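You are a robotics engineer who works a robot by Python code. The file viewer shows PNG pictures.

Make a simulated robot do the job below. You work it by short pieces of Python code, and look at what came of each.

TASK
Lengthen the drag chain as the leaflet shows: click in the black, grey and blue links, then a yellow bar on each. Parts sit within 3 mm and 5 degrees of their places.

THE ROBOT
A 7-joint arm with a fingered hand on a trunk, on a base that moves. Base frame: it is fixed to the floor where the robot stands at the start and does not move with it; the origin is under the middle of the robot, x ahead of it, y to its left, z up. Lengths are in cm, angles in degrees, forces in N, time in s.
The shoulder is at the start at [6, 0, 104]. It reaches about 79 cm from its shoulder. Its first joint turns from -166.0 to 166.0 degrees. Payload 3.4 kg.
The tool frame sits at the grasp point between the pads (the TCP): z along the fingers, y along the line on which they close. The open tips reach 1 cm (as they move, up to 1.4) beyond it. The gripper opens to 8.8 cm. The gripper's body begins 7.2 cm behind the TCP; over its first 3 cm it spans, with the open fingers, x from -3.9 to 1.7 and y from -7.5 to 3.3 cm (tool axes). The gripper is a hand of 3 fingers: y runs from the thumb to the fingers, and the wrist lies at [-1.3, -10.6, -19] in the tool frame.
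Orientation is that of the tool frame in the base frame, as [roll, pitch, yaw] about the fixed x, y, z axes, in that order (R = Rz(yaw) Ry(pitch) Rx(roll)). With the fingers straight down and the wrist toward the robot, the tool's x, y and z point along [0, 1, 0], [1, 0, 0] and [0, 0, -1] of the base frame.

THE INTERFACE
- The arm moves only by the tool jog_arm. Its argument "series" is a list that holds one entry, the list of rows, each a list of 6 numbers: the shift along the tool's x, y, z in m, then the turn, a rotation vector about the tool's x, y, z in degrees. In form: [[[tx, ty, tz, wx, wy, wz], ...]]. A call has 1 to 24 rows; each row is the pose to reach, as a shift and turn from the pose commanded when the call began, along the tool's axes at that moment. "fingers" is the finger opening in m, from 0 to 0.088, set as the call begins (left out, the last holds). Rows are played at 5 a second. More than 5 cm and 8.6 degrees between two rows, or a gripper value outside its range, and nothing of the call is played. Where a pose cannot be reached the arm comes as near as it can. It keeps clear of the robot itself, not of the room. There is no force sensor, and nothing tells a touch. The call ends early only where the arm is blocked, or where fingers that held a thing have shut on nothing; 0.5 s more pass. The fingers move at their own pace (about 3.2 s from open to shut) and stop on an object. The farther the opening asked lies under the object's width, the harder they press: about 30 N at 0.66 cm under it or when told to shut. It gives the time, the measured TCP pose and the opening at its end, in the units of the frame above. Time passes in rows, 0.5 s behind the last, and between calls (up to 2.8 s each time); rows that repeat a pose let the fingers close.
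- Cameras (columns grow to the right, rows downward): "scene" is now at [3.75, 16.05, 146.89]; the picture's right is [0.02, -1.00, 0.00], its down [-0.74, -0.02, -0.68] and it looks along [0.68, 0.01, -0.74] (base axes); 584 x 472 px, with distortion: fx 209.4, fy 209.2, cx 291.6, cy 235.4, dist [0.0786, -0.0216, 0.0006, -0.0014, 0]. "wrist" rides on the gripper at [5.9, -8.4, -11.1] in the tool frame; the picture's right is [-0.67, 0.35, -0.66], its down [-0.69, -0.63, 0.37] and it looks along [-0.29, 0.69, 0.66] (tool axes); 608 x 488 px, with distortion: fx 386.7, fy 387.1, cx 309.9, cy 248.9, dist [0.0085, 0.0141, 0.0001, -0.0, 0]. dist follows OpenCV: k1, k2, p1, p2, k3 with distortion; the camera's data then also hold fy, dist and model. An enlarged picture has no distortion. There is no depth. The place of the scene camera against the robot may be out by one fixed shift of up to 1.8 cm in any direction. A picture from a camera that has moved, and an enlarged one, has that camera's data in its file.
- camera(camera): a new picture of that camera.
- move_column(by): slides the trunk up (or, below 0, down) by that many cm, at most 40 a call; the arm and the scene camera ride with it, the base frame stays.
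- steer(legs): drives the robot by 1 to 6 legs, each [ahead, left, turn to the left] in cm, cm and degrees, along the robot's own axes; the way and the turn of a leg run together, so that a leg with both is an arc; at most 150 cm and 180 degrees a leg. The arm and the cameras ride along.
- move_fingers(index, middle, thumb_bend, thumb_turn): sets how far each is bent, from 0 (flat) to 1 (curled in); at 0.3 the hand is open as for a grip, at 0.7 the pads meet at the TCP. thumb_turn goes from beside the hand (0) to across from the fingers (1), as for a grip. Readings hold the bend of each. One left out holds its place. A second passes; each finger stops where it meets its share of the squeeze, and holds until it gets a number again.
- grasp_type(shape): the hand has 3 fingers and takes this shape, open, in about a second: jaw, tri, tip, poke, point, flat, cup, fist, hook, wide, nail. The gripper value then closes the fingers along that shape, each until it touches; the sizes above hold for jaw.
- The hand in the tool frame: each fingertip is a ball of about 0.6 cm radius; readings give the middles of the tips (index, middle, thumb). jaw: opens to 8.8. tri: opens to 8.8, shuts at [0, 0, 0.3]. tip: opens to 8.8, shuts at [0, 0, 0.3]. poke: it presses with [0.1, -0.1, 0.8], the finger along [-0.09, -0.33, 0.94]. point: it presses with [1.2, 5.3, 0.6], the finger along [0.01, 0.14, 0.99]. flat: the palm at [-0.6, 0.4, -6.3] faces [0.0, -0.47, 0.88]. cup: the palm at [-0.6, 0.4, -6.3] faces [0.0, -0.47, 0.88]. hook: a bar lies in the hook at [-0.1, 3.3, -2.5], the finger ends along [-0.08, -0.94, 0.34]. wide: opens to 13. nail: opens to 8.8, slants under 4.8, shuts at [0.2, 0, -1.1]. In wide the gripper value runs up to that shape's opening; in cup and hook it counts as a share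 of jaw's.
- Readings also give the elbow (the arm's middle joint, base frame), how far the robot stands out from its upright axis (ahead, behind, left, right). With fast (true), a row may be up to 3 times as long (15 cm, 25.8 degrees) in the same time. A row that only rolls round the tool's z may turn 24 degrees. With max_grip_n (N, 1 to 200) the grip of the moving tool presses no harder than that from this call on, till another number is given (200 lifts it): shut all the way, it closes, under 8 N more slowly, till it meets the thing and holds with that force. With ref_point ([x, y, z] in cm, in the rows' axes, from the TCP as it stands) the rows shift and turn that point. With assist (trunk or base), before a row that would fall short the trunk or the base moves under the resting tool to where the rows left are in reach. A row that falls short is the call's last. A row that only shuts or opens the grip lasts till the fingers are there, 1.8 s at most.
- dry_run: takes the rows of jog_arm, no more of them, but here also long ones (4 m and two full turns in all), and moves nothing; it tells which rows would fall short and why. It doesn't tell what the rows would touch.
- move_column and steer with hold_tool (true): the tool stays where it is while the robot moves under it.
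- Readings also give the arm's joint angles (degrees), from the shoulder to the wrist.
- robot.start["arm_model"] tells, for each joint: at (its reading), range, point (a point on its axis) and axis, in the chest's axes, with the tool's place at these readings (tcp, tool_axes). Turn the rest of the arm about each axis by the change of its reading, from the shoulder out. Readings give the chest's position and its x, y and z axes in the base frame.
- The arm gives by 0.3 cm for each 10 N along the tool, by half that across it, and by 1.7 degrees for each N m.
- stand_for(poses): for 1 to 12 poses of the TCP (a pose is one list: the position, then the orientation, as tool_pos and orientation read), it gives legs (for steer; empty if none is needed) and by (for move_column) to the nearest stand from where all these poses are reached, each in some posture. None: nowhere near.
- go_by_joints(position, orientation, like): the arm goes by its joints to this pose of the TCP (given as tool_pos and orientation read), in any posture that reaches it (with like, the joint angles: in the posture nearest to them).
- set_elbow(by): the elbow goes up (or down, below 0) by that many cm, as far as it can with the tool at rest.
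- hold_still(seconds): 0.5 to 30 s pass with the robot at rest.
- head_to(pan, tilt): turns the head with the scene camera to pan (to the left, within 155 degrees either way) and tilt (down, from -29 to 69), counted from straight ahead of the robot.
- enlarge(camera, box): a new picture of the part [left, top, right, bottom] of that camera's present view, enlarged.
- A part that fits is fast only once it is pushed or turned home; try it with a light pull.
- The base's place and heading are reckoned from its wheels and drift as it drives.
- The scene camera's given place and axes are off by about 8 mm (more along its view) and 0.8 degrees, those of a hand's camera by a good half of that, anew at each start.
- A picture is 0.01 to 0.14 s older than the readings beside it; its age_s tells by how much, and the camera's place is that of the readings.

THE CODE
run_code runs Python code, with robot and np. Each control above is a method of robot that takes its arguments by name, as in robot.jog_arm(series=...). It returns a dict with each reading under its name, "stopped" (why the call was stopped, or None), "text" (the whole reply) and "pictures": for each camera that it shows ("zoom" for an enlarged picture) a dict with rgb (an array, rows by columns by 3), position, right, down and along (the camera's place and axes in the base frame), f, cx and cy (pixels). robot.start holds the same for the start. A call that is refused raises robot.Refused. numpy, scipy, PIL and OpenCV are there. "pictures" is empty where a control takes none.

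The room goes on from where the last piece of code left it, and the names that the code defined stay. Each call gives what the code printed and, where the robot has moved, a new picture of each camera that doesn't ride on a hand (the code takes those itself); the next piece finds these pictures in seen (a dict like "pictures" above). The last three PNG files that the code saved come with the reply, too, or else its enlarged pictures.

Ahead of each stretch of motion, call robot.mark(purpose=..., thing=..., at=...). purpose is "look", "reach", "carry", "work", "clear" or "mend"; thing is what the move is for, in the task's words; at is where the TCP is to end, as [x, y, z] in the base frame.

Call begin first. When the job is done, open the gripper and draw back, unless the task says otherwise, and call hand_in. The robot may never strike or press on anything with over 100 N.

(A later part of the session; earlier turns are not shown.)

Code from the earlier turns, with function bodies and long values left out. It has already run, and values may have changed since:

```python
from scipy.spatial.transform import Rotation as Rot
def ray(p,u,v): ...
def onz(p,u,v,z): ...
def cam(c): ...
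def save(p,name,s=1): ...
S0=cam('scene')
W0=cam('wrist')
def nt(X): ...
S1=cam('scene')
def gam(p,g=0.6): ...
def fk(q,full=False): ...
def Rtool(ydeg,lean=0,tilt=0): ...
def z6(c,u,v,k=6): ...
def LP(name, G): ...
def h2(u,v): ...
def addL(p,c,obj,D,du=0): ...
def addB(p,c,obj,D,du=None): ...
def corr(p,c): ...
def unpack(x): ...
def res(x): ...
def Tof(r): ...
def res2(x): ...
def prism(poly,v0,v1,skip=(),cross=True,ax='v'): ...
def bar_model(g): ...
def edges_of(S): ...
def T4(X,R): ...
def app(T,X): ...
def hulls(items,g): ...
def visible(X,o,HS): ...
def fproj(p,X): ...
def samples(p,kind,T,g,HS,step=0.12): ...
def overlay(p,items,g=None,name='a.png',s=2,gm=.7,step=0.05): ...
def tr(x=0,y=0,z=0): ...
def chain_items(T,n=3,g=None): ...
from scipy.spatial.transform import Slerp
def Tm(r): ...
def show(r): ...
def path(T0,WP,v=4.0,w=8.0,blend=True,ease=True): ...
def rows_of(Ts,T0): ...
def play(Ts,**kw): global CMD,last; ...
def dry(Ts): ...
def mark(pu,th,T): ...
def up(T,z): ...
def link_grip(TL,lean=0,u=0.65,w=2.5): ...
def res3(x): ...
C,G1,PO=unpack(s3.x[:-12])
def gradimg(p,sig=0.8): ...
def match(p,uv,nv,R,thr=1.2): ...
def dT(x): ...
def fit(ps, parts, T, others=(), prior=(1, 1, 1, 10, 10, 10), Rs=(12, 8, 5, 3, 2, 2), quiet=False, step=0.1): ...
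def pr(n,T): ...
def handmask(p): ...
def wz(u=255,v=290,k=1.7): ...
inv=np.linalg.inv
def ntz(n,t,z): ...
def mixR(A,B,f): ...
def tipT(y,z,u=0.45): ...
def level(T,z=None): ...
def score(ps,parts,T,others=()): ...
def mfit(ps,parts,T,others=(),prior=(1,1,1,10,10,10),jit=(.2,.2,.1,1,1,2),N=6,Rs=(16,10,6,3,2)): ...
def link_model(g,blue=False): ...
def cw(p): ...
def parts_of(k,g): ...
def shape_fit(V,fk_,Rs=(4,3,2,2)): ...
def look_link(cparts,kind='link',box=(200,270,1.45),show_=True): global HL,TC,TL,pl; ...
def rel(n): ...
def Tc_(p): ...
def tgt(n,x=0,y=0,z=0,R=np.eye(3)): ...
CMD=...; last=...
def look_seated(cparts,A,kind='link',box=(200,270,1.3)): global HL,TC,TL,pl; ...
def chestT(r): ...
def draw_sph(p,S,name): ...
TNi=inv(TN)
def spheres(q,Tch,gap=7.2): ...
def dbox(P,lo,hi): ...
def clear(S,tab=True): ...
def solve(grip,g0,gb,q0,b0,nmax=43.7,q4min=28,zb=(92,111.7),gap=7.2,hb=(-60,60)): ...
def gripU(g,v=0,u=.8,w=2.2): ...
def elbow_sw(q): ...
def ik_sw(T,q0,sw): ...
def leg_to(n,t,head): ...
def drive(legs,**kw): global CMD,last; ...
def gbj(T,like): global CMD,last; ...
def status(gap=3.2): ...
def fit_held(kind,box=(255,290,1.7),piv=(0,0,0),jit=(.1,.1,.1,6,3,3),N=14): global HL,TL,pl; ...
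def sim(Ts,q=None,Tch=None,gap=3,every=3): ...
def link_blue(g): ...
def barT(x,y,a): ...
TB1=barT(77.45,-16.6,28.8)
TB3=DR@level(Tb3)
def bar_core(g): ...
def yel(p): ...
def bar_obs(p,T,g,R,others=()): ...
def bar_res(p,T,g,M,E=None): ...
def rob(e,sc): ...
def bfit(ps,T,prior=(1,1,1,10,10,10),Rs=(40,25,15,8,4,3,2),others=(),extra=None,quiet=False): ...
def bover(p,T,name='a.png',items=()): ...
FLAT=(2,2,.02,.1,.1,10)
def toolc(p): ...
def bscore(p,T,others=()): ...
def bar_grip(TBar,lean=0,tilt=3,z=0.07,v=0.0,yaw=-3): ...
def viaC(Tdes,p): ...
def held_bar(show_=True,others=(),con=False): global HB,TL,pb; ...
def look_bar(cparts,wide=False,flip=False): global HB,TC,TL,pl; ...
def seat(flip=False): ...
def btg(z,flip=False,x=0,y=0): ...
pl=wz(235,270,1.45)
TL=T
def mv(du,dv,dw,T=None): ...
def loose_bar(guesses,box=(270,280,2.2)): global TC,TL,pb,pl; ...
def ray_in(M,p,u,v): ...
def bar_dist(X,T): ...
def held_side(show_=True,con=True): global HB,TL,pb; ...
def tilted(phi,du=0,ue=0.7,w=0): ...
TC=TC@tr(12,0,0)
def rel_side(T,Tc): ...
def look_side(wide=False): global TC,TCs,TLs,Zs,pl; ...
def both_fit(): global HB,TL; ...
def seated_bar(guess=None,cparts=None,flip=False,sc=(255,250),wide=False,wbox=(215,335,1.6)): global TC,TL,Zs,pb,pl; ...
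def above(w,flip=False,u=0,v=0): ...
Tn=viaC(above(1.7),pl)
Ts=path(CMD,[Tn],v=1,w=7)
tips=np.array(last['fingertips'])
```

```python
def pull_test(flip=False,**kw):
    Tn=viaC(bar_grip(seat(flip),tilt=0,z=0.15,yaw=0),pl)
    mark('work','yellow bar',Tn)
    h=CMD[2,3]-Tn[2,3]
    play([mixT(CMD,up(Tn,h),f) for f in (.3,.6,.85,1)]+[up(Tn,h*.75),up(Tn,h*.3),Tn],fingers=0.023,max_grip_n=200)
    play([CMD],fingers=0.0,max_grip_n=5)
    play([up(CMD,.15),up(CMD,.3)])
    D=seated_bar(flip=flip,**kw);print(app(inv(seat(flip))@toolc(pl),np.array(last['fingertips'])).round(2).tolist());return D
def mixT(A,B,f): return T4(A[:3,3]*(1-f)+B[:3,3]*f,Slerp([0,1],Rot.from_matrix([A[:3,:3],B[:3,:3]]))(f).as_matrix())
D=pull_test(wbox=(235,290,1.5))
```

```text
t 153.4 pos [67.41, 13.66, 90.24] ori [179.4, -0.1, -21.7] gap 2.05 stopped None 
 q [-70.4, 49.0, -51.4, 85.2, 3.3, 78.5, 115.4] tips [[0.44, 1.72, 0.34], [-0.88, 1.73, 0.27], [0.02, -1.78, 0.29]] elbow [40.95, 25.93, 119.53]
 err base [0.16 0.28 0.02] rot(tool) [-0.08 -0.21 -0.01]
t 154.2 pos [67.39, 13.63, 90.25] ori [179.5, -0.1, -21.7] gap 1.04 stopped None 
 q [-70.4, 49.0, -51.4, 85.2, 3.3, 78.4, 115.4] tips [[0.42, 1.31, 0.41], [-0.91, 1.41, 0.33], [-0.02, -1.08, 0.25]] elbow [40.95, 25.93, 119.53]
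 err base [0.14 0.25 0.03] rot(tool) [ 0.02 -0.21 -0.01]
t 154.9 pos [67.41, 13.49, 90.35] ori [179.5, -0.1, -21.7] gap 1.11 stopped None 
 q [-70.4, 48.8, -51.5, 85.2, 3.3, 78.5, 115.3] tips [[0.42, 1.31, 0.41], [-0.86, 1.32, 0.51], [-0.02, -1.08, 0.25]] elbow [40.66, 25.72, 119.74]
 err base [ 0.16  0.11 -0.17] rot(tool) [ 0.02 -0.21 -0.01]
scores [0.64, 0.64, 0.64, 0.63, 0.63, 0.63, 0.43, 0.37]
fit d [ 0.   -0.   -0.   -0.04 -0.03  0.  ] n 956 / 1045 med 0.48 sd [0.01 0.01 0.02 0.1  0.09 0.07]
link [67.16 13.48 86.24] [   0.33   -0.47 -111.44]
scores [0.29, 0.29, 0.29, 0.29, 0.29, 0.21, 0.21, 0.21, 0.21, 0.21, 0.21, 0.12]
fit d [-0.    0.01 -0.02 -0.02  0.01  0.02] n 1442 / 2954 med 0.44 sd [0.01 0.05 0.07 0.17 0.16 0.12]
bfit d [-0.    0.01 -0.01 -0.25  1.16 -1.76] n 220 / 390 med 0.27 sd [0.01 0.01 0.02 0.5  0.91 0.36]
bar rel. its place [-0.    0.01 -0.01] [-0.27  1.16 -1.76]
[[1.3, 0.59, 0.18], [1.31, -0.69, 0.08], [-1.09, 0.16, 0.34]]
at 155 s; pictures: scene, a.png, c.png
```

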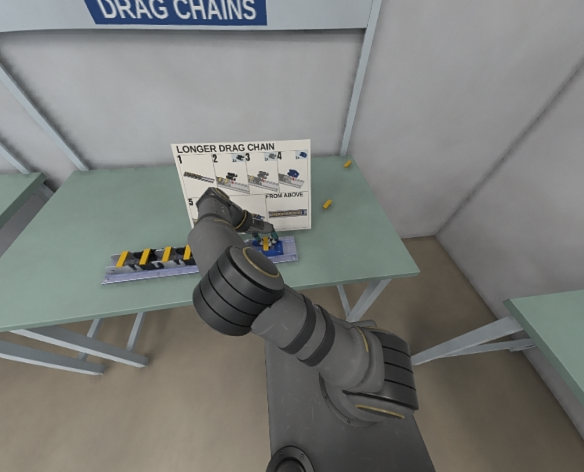

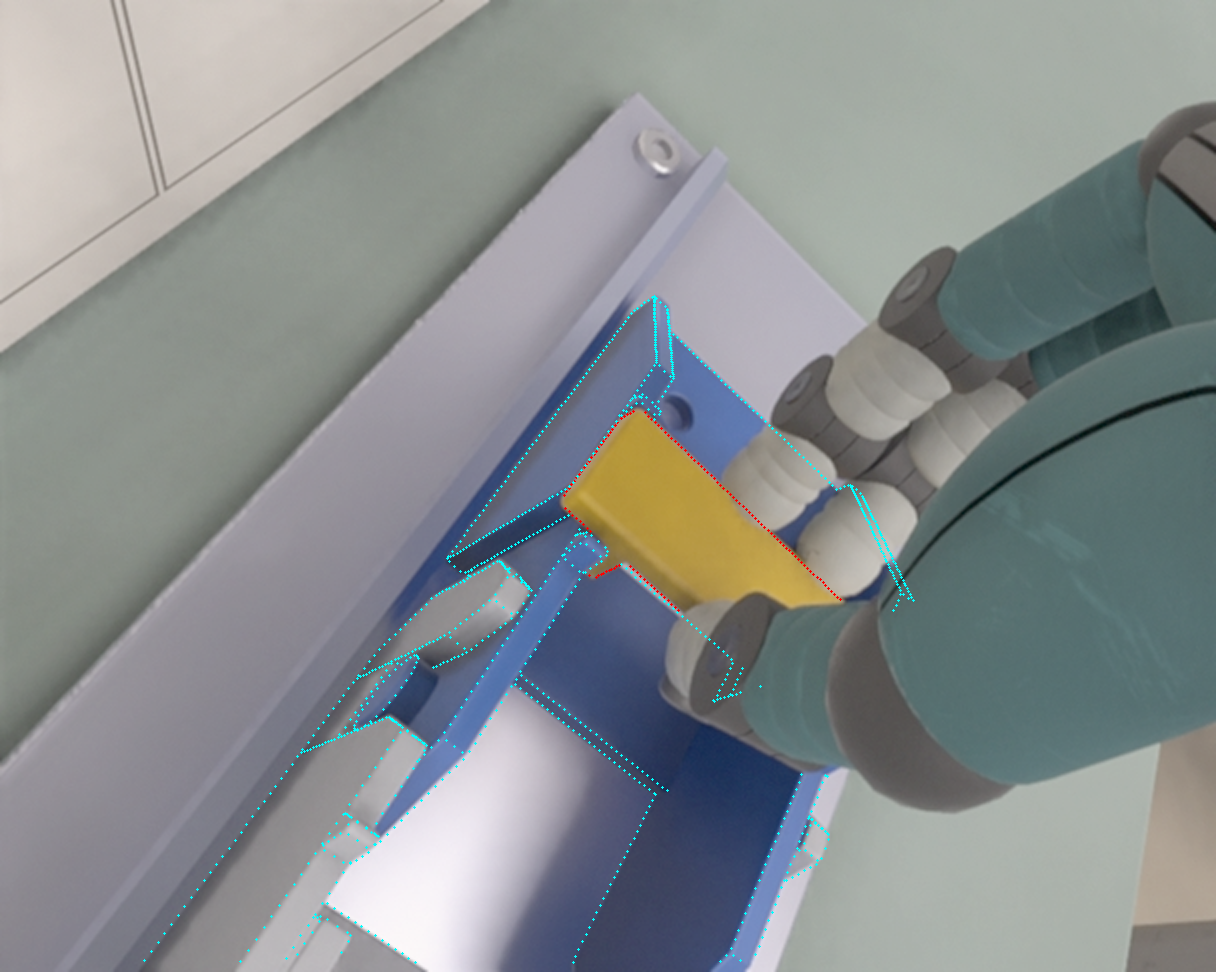

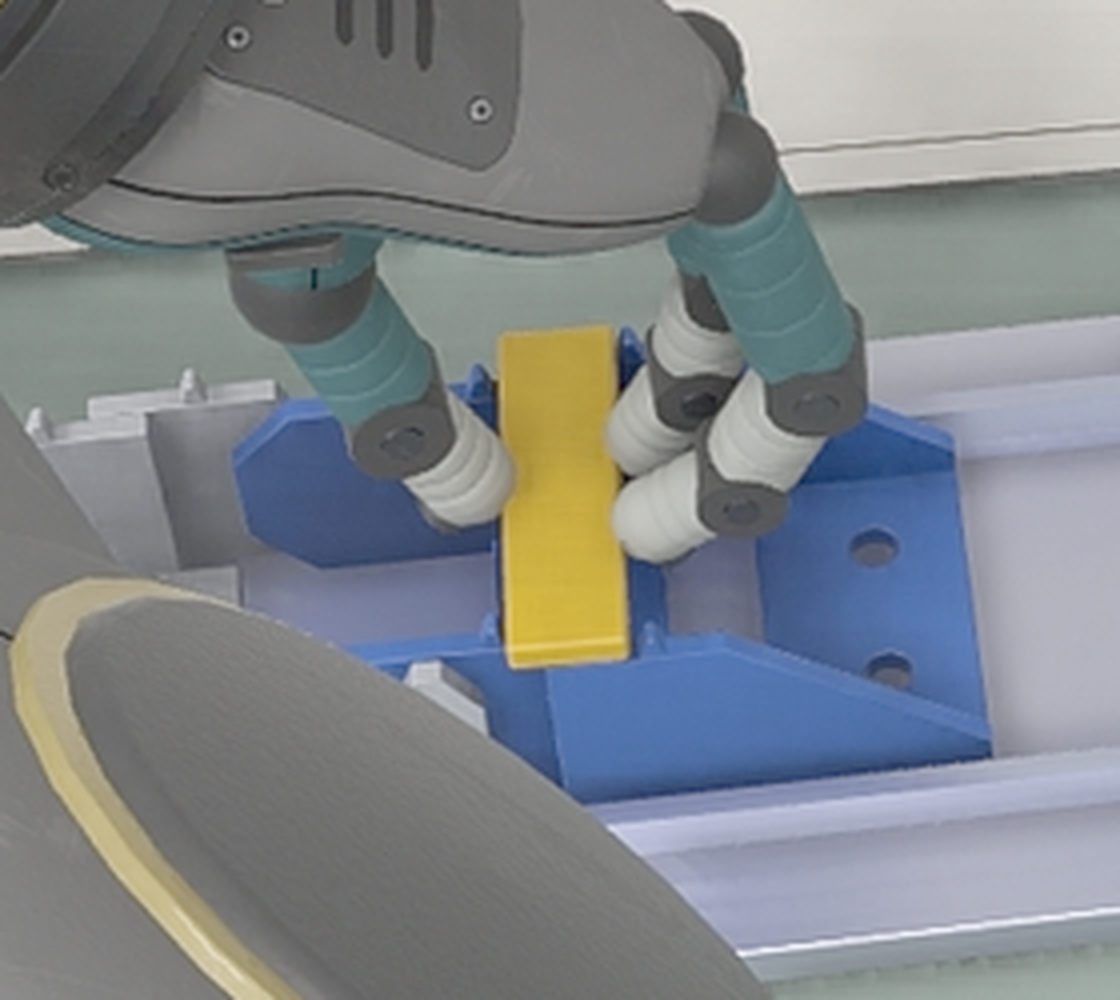

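```python
q=np.array(last['joint angles']);x,R,p=fk(q,True);print(np.array(p).round(1))
print(FLAT)
TCb=TC.copy()
Z1=corr(z6('scene',327,204),C['s']);Z3=corr(z6('scene',347,164),C['s'])
B1=bfit([Z1],TB1,FLAT);B3=bfit([Z3],TB3,FLAT)
for B in (B1,B3): pr('b',TNi@B)
save(gam(Z1),'z1.png',2);save(gam(Z3),'z3.png',2)
pr('blue',TNi@TC)
```

```text
[[  6.1  -0.  -15.3]
 [  6.1  -0.    0. ]
 [  8.1   5.5   5.2]
 [ 15.7  18.9  15.6]
 [ 25.1  23.   13.9]
 [ 44.   26.9   5.1]
 [ 43.9  22.7  -0.4]]
(2, 2, 0.02, 0.1, 0.1, 10)
bfit d [ 0.69 -0.41 -0.    0.   -0.    0.79] n 135 / 140 med 0.18 sd [0.02 0.04 0.02 0.1  0.1  0.7 ]
bfit d [ 1.25 -0.57 -0.    0.   -0.    0.33] n 143 / 143 med 0.18 sd [0.02 0.05 0.02 0.1  0.1  0.89]
b [77.69 10.2  86.09] [ 0.   -0.   48.62]
b [104.46  -7.    86.09] [ 0.   -0.   45.75]
blue [58.12 36.24 86.24] [  0.33  -0.47 -90.84]
at 155 s; pictures: z1.png, z3.png
```

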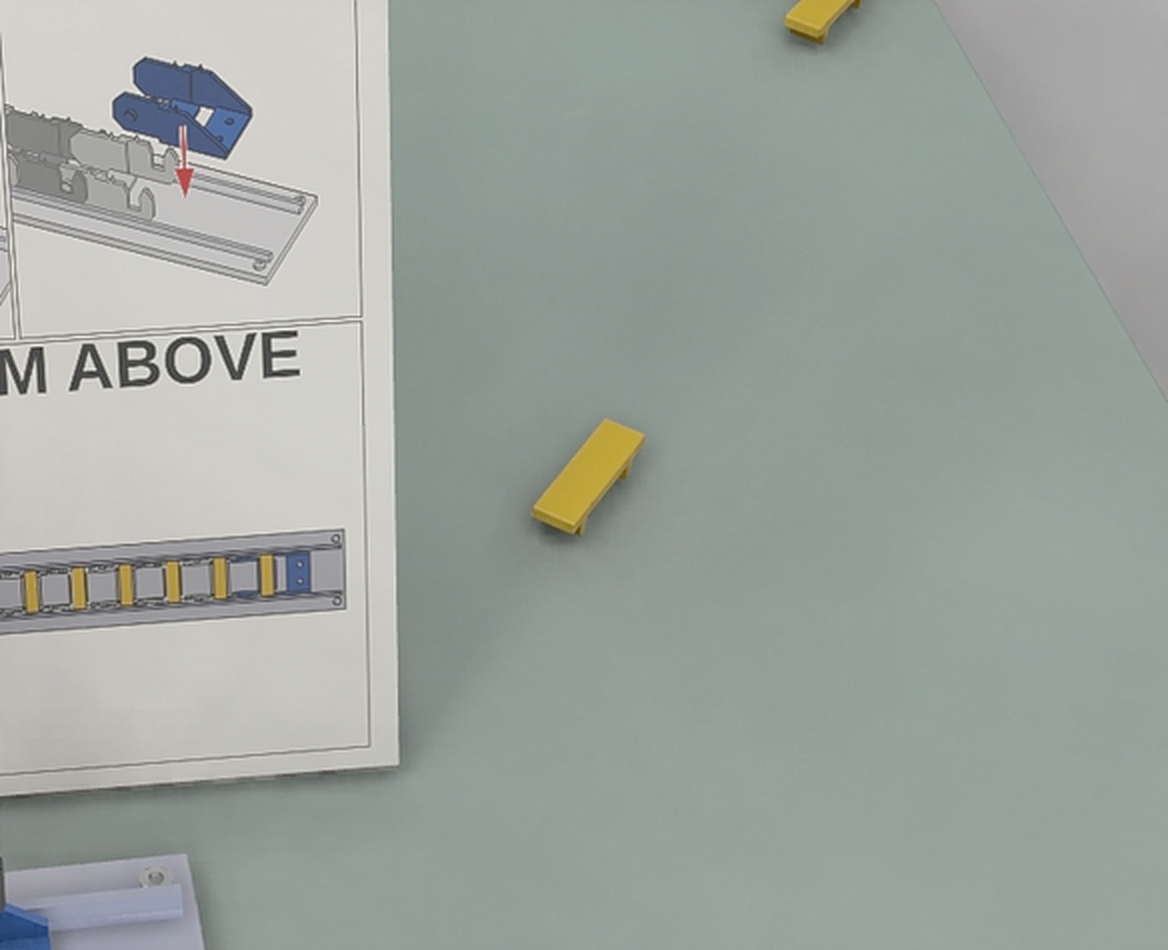

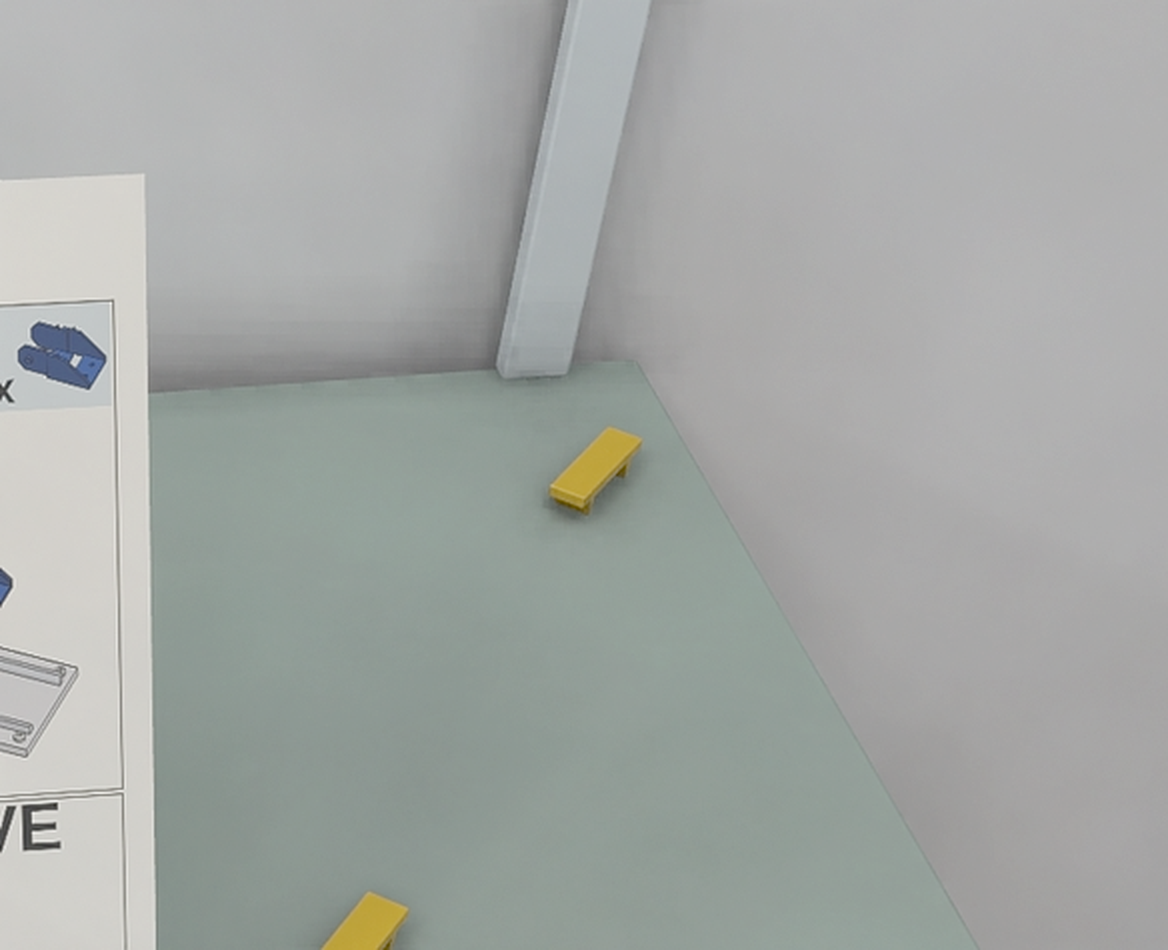

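```python
def pose6(T): return [float(v) for v in np.r_[T[:3,3],Rot.from_matrix(T[:3,:3]).as_euler('xyz',degrees=True)]]
for lean,tilt in ((0,3),(15,10),(-15,10),(-30,10),(30,10),(-45,10),(45,10)):
    T=bar_grip(B3,lean=lean,tilt=tilt);r=robot.stand_for(poses=[pose6(T)])
    w=nt(app(T,np.array([[-1.3,-10.6,-19]]))[0])
    print(lean,tilt,'wrist',w,r['text'][:300])
ps=cam('scene')
Z=z6('scene',370,300,2.5);save(gam(Z),'z1.png',2)
pc=corr(Z3,C['s']) if False else Z3
for uv in ((637/2,362/2),(975/2,945/2),(503/2,378/2),(568/2,375/2),(497/2,368/2),(200/2,389/2)): print(nt(onz(Z3,*uv,85.3)))
```

```text
0 3 wrist [ 96.82 -15.7  104.88] legs: [[45.0, -60.0, 0.0]]
by: 0.0
15 10 wrist [ 98.2  -20.42 102.44] legs: [[45.0, -60.0, 0.0]]
by: 0.0
-15 10 wrist [ 92.16 -13.89 103.06] legs: [[45.0, -60.0, 0.0]]
by: 0.0
-30 10 wrist [ 89.27 -10.76 101.64] legs: [[45.0, -60.0, 0.0]]
by: 0.0
30 10 wrist [100.93 -23.38 100.44] legs: [[45.0, -60.0, 0.0]]
by: 0.0
-45 10 wrist [86.72 -8.01 99.16] legs: [[30.0, 0.0, 0.0]]
by: -20.0
45 10 wrist [103.21 -25.85  97.46] legs: [[45.0, -60.0, 0.0]]
by: 0.0
[113.55 -12.09  85.3 ]
[ 75.92 -11.65  85.3 ]
[113.09  -5.89  85.3 ]
[112.94  -8.77  85.3 ]
[113.91  -5.86  85.3 ]
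[114.02   7.34  85.3 ]
at 155 s; pictures: scene, z1.png
```

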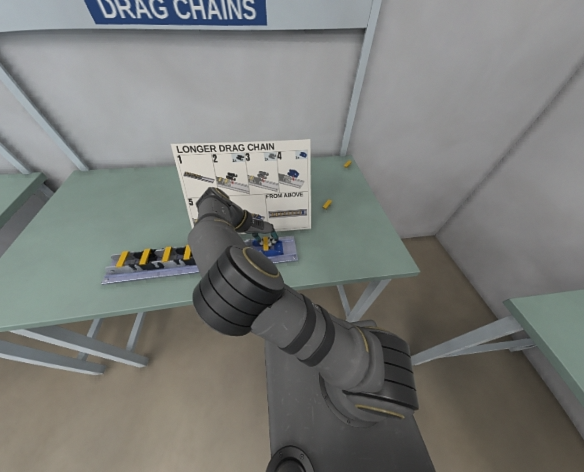

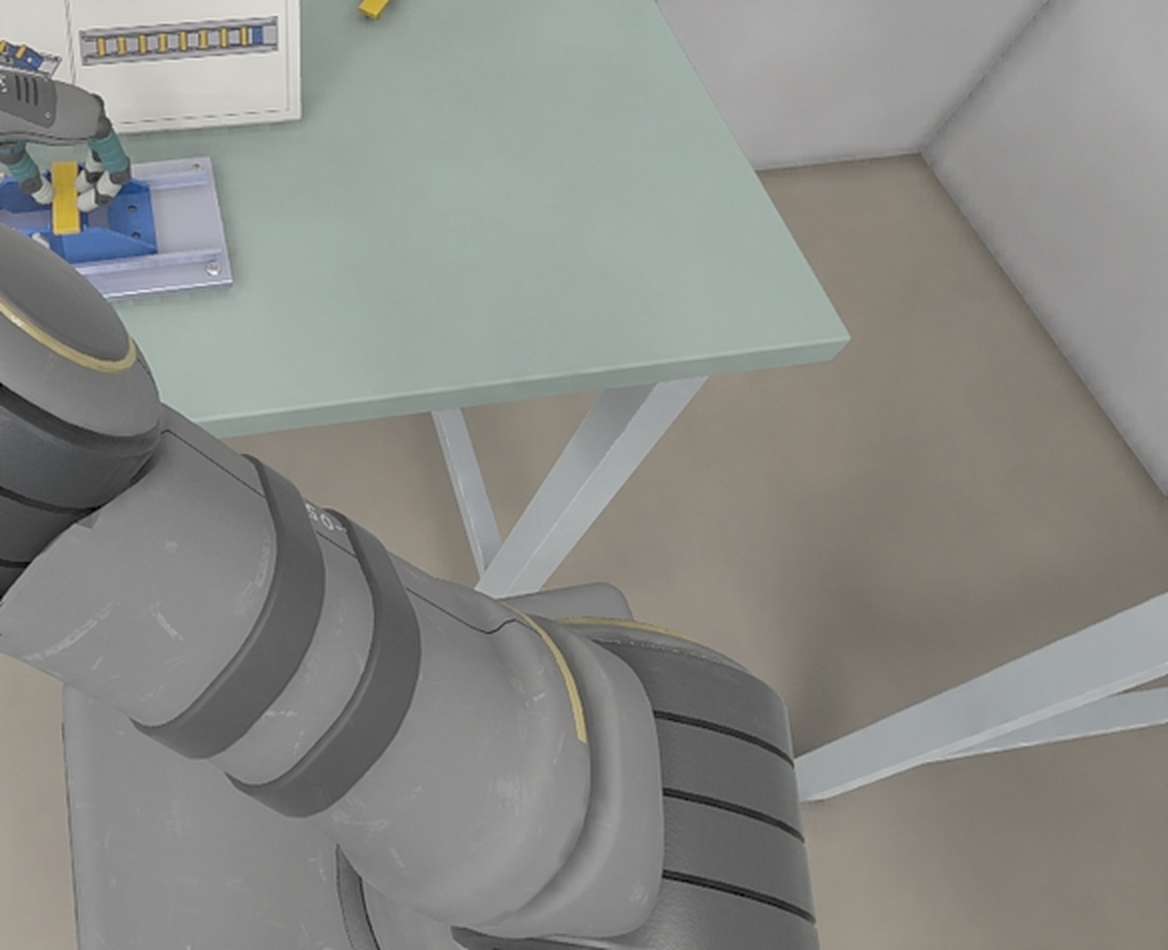

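```python
pw=cam('wrist');save(gam(pw),'w2.png',2)
Z=corr(z6('scene',460,310,3.5),C['s']);save(gam(Z),'z1.png',2)
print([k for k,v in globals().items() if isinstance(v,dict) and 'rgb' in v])
print(robot.start['arm_model'])
import os;print(os.listdir('.'))
```

```text
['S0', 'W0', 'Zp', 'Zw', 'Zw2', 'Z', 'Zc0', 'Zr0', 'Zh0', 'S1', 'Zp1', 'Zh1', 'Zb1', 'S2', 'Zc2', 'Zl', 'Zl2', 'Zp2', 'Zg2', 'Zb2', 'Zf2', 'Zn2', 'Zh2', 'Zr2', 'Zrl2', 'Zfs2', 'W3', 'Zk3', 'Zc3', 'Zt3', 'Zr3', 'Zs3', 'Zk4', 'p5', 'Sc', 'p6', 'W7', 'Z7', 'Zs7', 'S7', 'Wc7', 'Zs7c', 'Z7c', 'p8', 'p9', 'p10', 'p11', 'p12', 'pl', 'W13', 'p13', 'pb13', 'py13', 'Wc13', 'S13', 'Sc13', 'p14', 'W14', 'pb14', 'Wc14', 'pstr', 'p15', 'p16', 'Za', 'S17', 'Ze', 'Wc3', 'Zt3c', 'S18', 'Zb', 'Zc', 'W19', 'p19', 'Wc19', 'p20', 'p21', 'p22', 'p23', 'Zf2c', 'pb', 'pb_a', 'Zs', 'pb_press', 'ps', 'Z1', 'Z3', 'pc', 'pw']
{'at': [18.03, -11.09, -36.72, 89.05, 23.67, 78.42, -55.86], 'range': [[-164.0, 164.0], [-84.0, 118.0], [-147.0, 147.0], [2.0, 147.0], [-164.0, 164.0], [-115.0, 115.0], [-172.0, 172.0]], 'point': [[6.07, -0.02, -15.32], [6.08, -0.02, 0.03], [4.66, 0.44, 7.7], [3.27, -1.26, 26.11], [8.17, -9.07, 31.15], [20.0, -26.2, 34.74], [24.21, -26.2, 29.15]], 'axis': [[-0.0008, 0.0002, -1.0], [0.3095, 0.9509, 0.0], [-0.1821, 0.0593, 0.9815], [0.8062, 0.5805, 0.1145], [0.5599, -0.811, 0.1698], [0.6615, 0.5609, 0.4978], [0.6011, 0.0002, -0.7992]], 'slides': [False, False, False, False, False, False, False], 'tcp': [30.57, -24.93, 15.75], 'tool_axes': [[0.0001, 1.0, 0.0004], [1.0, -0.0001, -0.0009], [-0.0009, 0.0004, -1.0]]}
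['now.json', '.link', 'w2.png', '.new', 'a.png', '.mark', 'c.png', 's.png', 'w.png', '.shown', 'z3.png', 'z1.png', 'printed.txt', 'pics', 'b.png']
at 155 s; pictures: w2.png, z1.png
```

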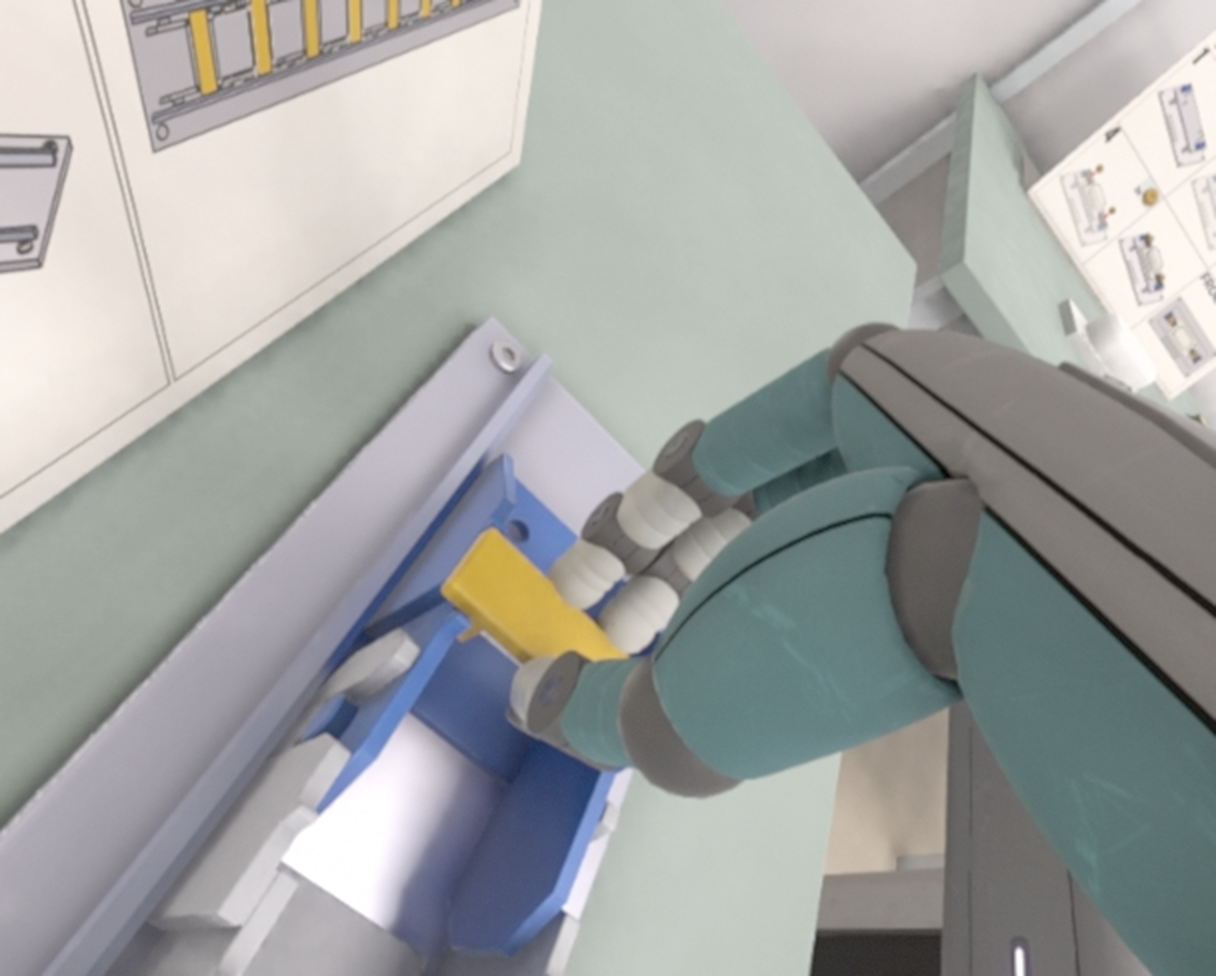

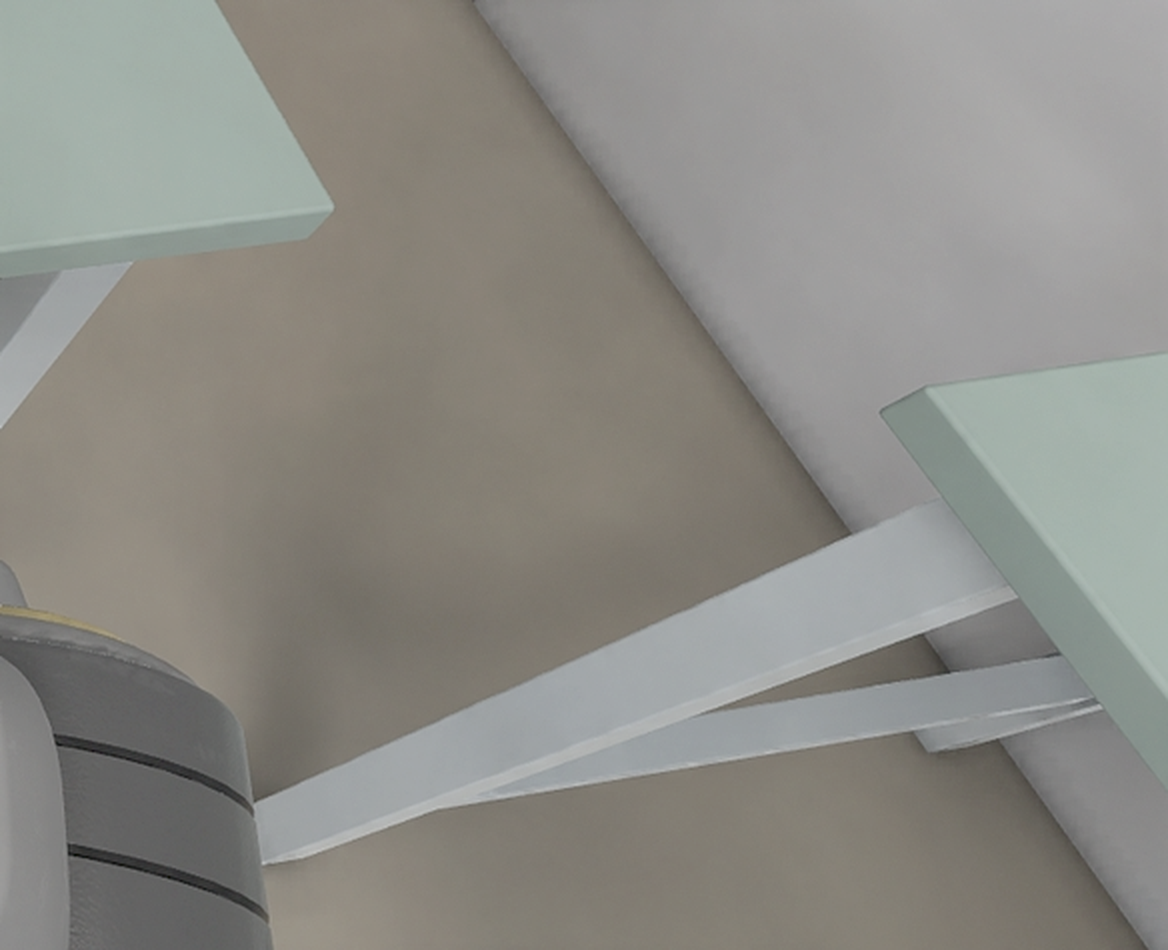

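```python
print('our corner',nt(onz(Z,333/2,205/2,85.3)),'other corner',nt(onz(Z,927/2,388/2,85.3)),'other foot',nt(onz(Z,268/2,863/2,0)),nt(onz(Z,930/2,752/2,0)))
ims=[gam(globals()[k]) for k in ('W0','W3','W7','W13','W14','W19')]
save(np.vstack([np.hstack(ims[:3]),np.hstack(ims[3:])]),'w2.png')
ims=[gam(globals()[k]) for k in ('S0','S1','S2','S7','S17','S18')]
save(np.vstack([np.hstack(ims[:3]),np.hstack(ims[3:])]),'s.png')
```

```text
our corner [ 44.1  -11.38  85.3 ] other corner [ 32.68 -31.11  85.3 ] other foot [ 26.81 -39.37   0.  ] [ 26.25 -99.87   0.  ]
at 155 s; pictures: w2.png, s.png
```

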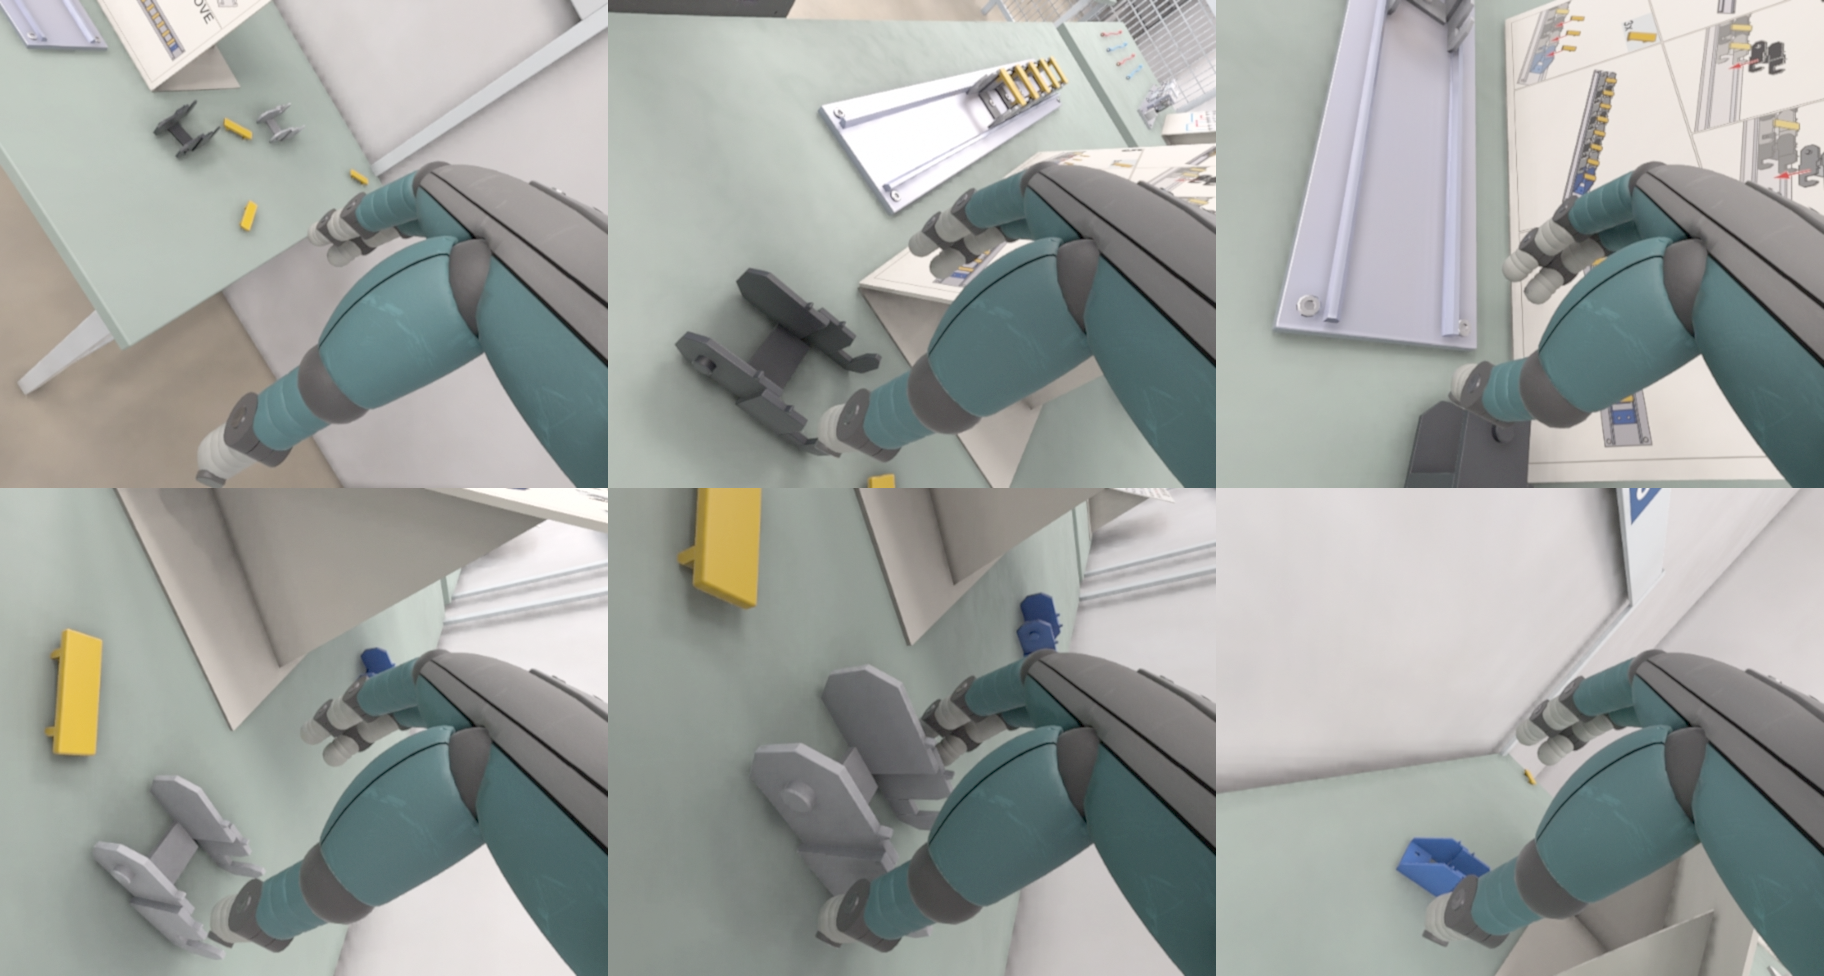

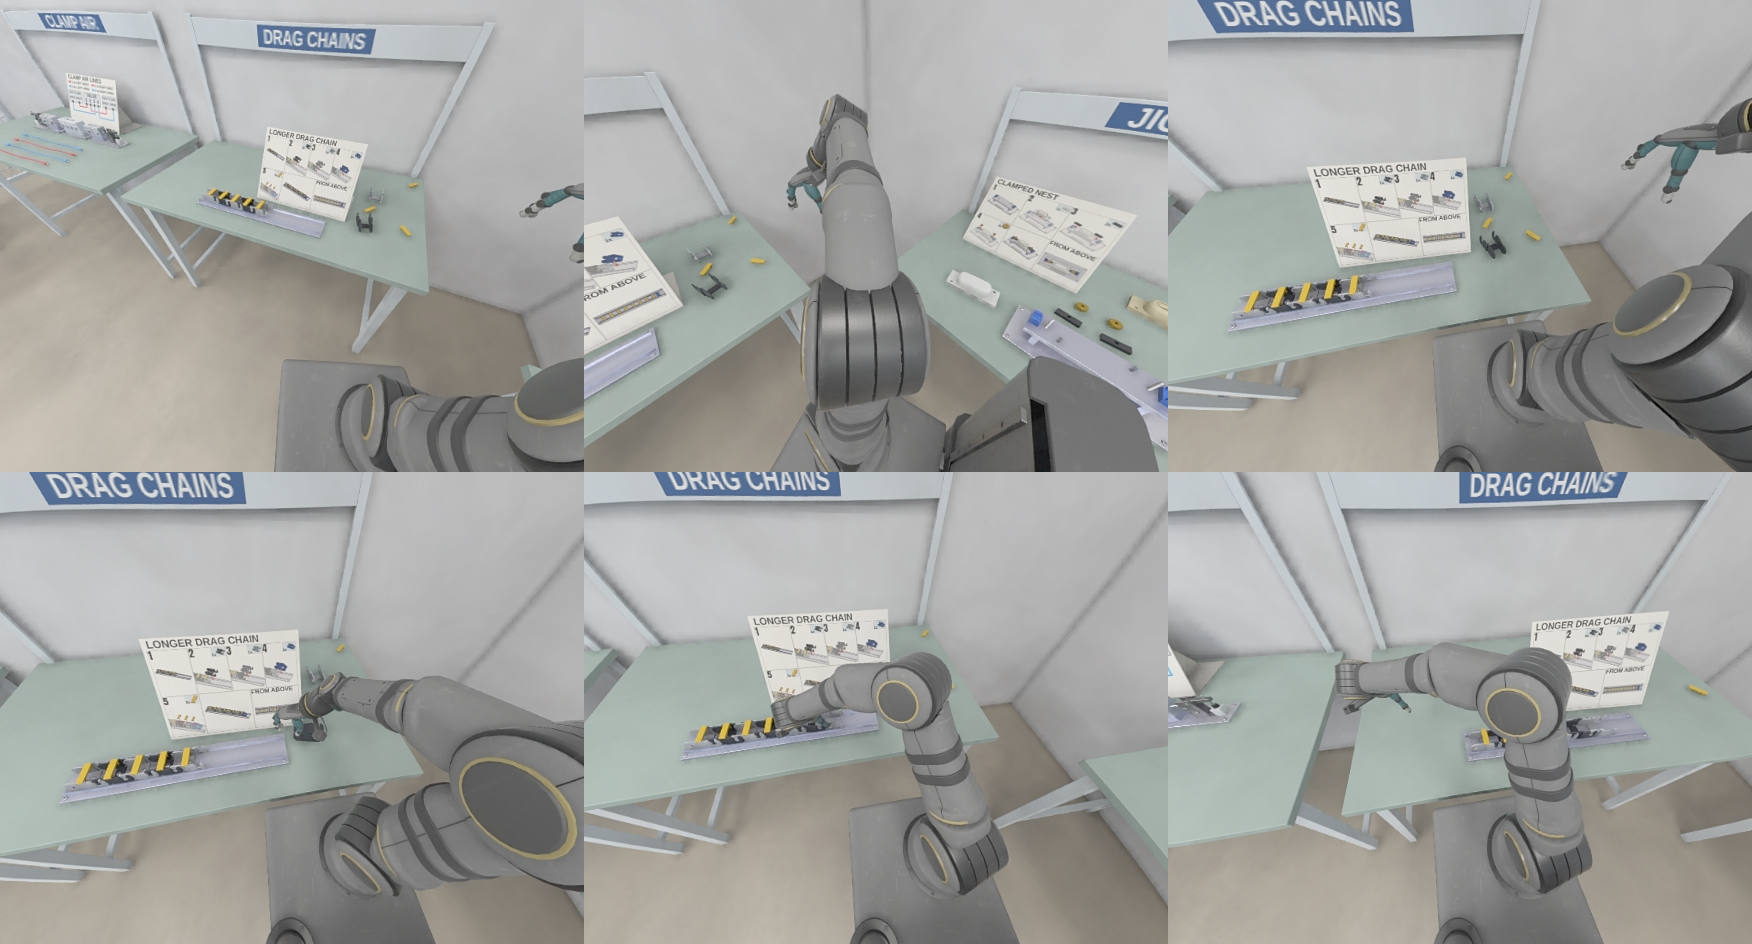

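```python
Zw_=corr(z6('wrist',500,410,3),C['w']);save(gam(Zw_),'w2.png',2)
Wc_=corr(pw,C['w']);Tch=chestT(last)
def onfront(p,u,v,x=17.3):
    d=ray(p,u,v);d=d[1] if isinstance(d,tuple) else d
    o=app(inv(Tch),np.array(p['position'])[None])[0];d=Tch[:3,:3].T@d;return o+d*(x-o[0])/d[0]
for uv in ((948,720),(943,960),(972,760),(970,960),(1072,880),(1078,960)): print(uv,onfront(Wc_,uv[0]/2,uv[1]/2))
```

```text
(948, 720) [ 17.3   -2.47 -23.21]
(943, 960) [ 17.3    9.66 -23.15]
(972, 760) [ 17.3    0.19 -21.83]
(970, 960) [ 17.3    9.63 -21.92]
(1072, 880) [ 17.3    6.44 -17.51]
(1078, 960) [ 17.3    9.5  -17.57]
at 155 s; pictures: w2.png
```

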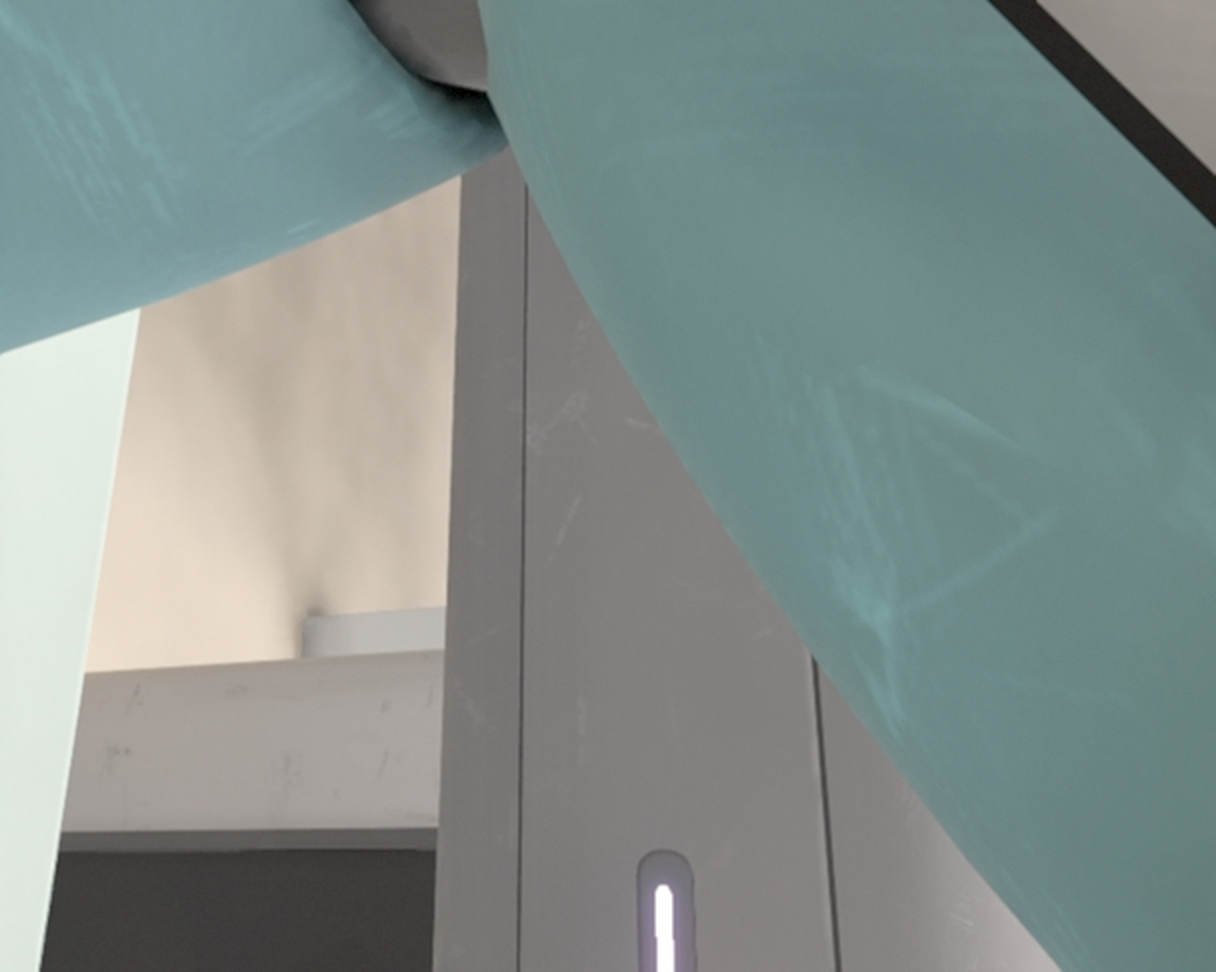

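```python
S0c=corr(S0,C['s']);S1c=corr(S1,C['s']);W0c=corr(W0,C['w'])
print(robot.start['text'][:1500])
save(gam(S0)[280:472,250:450],'s.png',5)
save(gam(S1)[330:472,340:584],'c.png',5)
save(gam(W0)[290:410,0:160],'w2.png',6)
```

```text
time: 0.0
tool_pos: [30.4, -24.9, 119.86]
orientation: [-180.0, 0.1, 90.0]
finger_gap: 8.74
shape: jaw
bend: [0.3, 0.3, 0.3, 0.97]
fingertips: [[0.48, 4.88, 0.16], [-0.92, 5.03, 0.29], [-0.02, -5.06, 0.07]]
joint angles: [18.0, -11.1, -36.7, 89.0, 23.7, 78.4, -55.9]
elbow: [3.28, -1.39, 130.16]
trunk travel left (down, up): [-51.3, 7.7]
robot x, y, heading: [-0.2, 0.23, -0.1]
stands out: [36.8, 24.5, 23.7, 31.0]
chest position: [-0.07, 0.07, 104.03]
chest axes: [[1.0, 0.0, 0.0008], [0.0, 1.0, -0.0002], [-0.0008, 0.0002, 1.0]]
head pan, tilt: [1.3, 47.4]
at 155 s; pictures: s.png, c.png, w2.png
```

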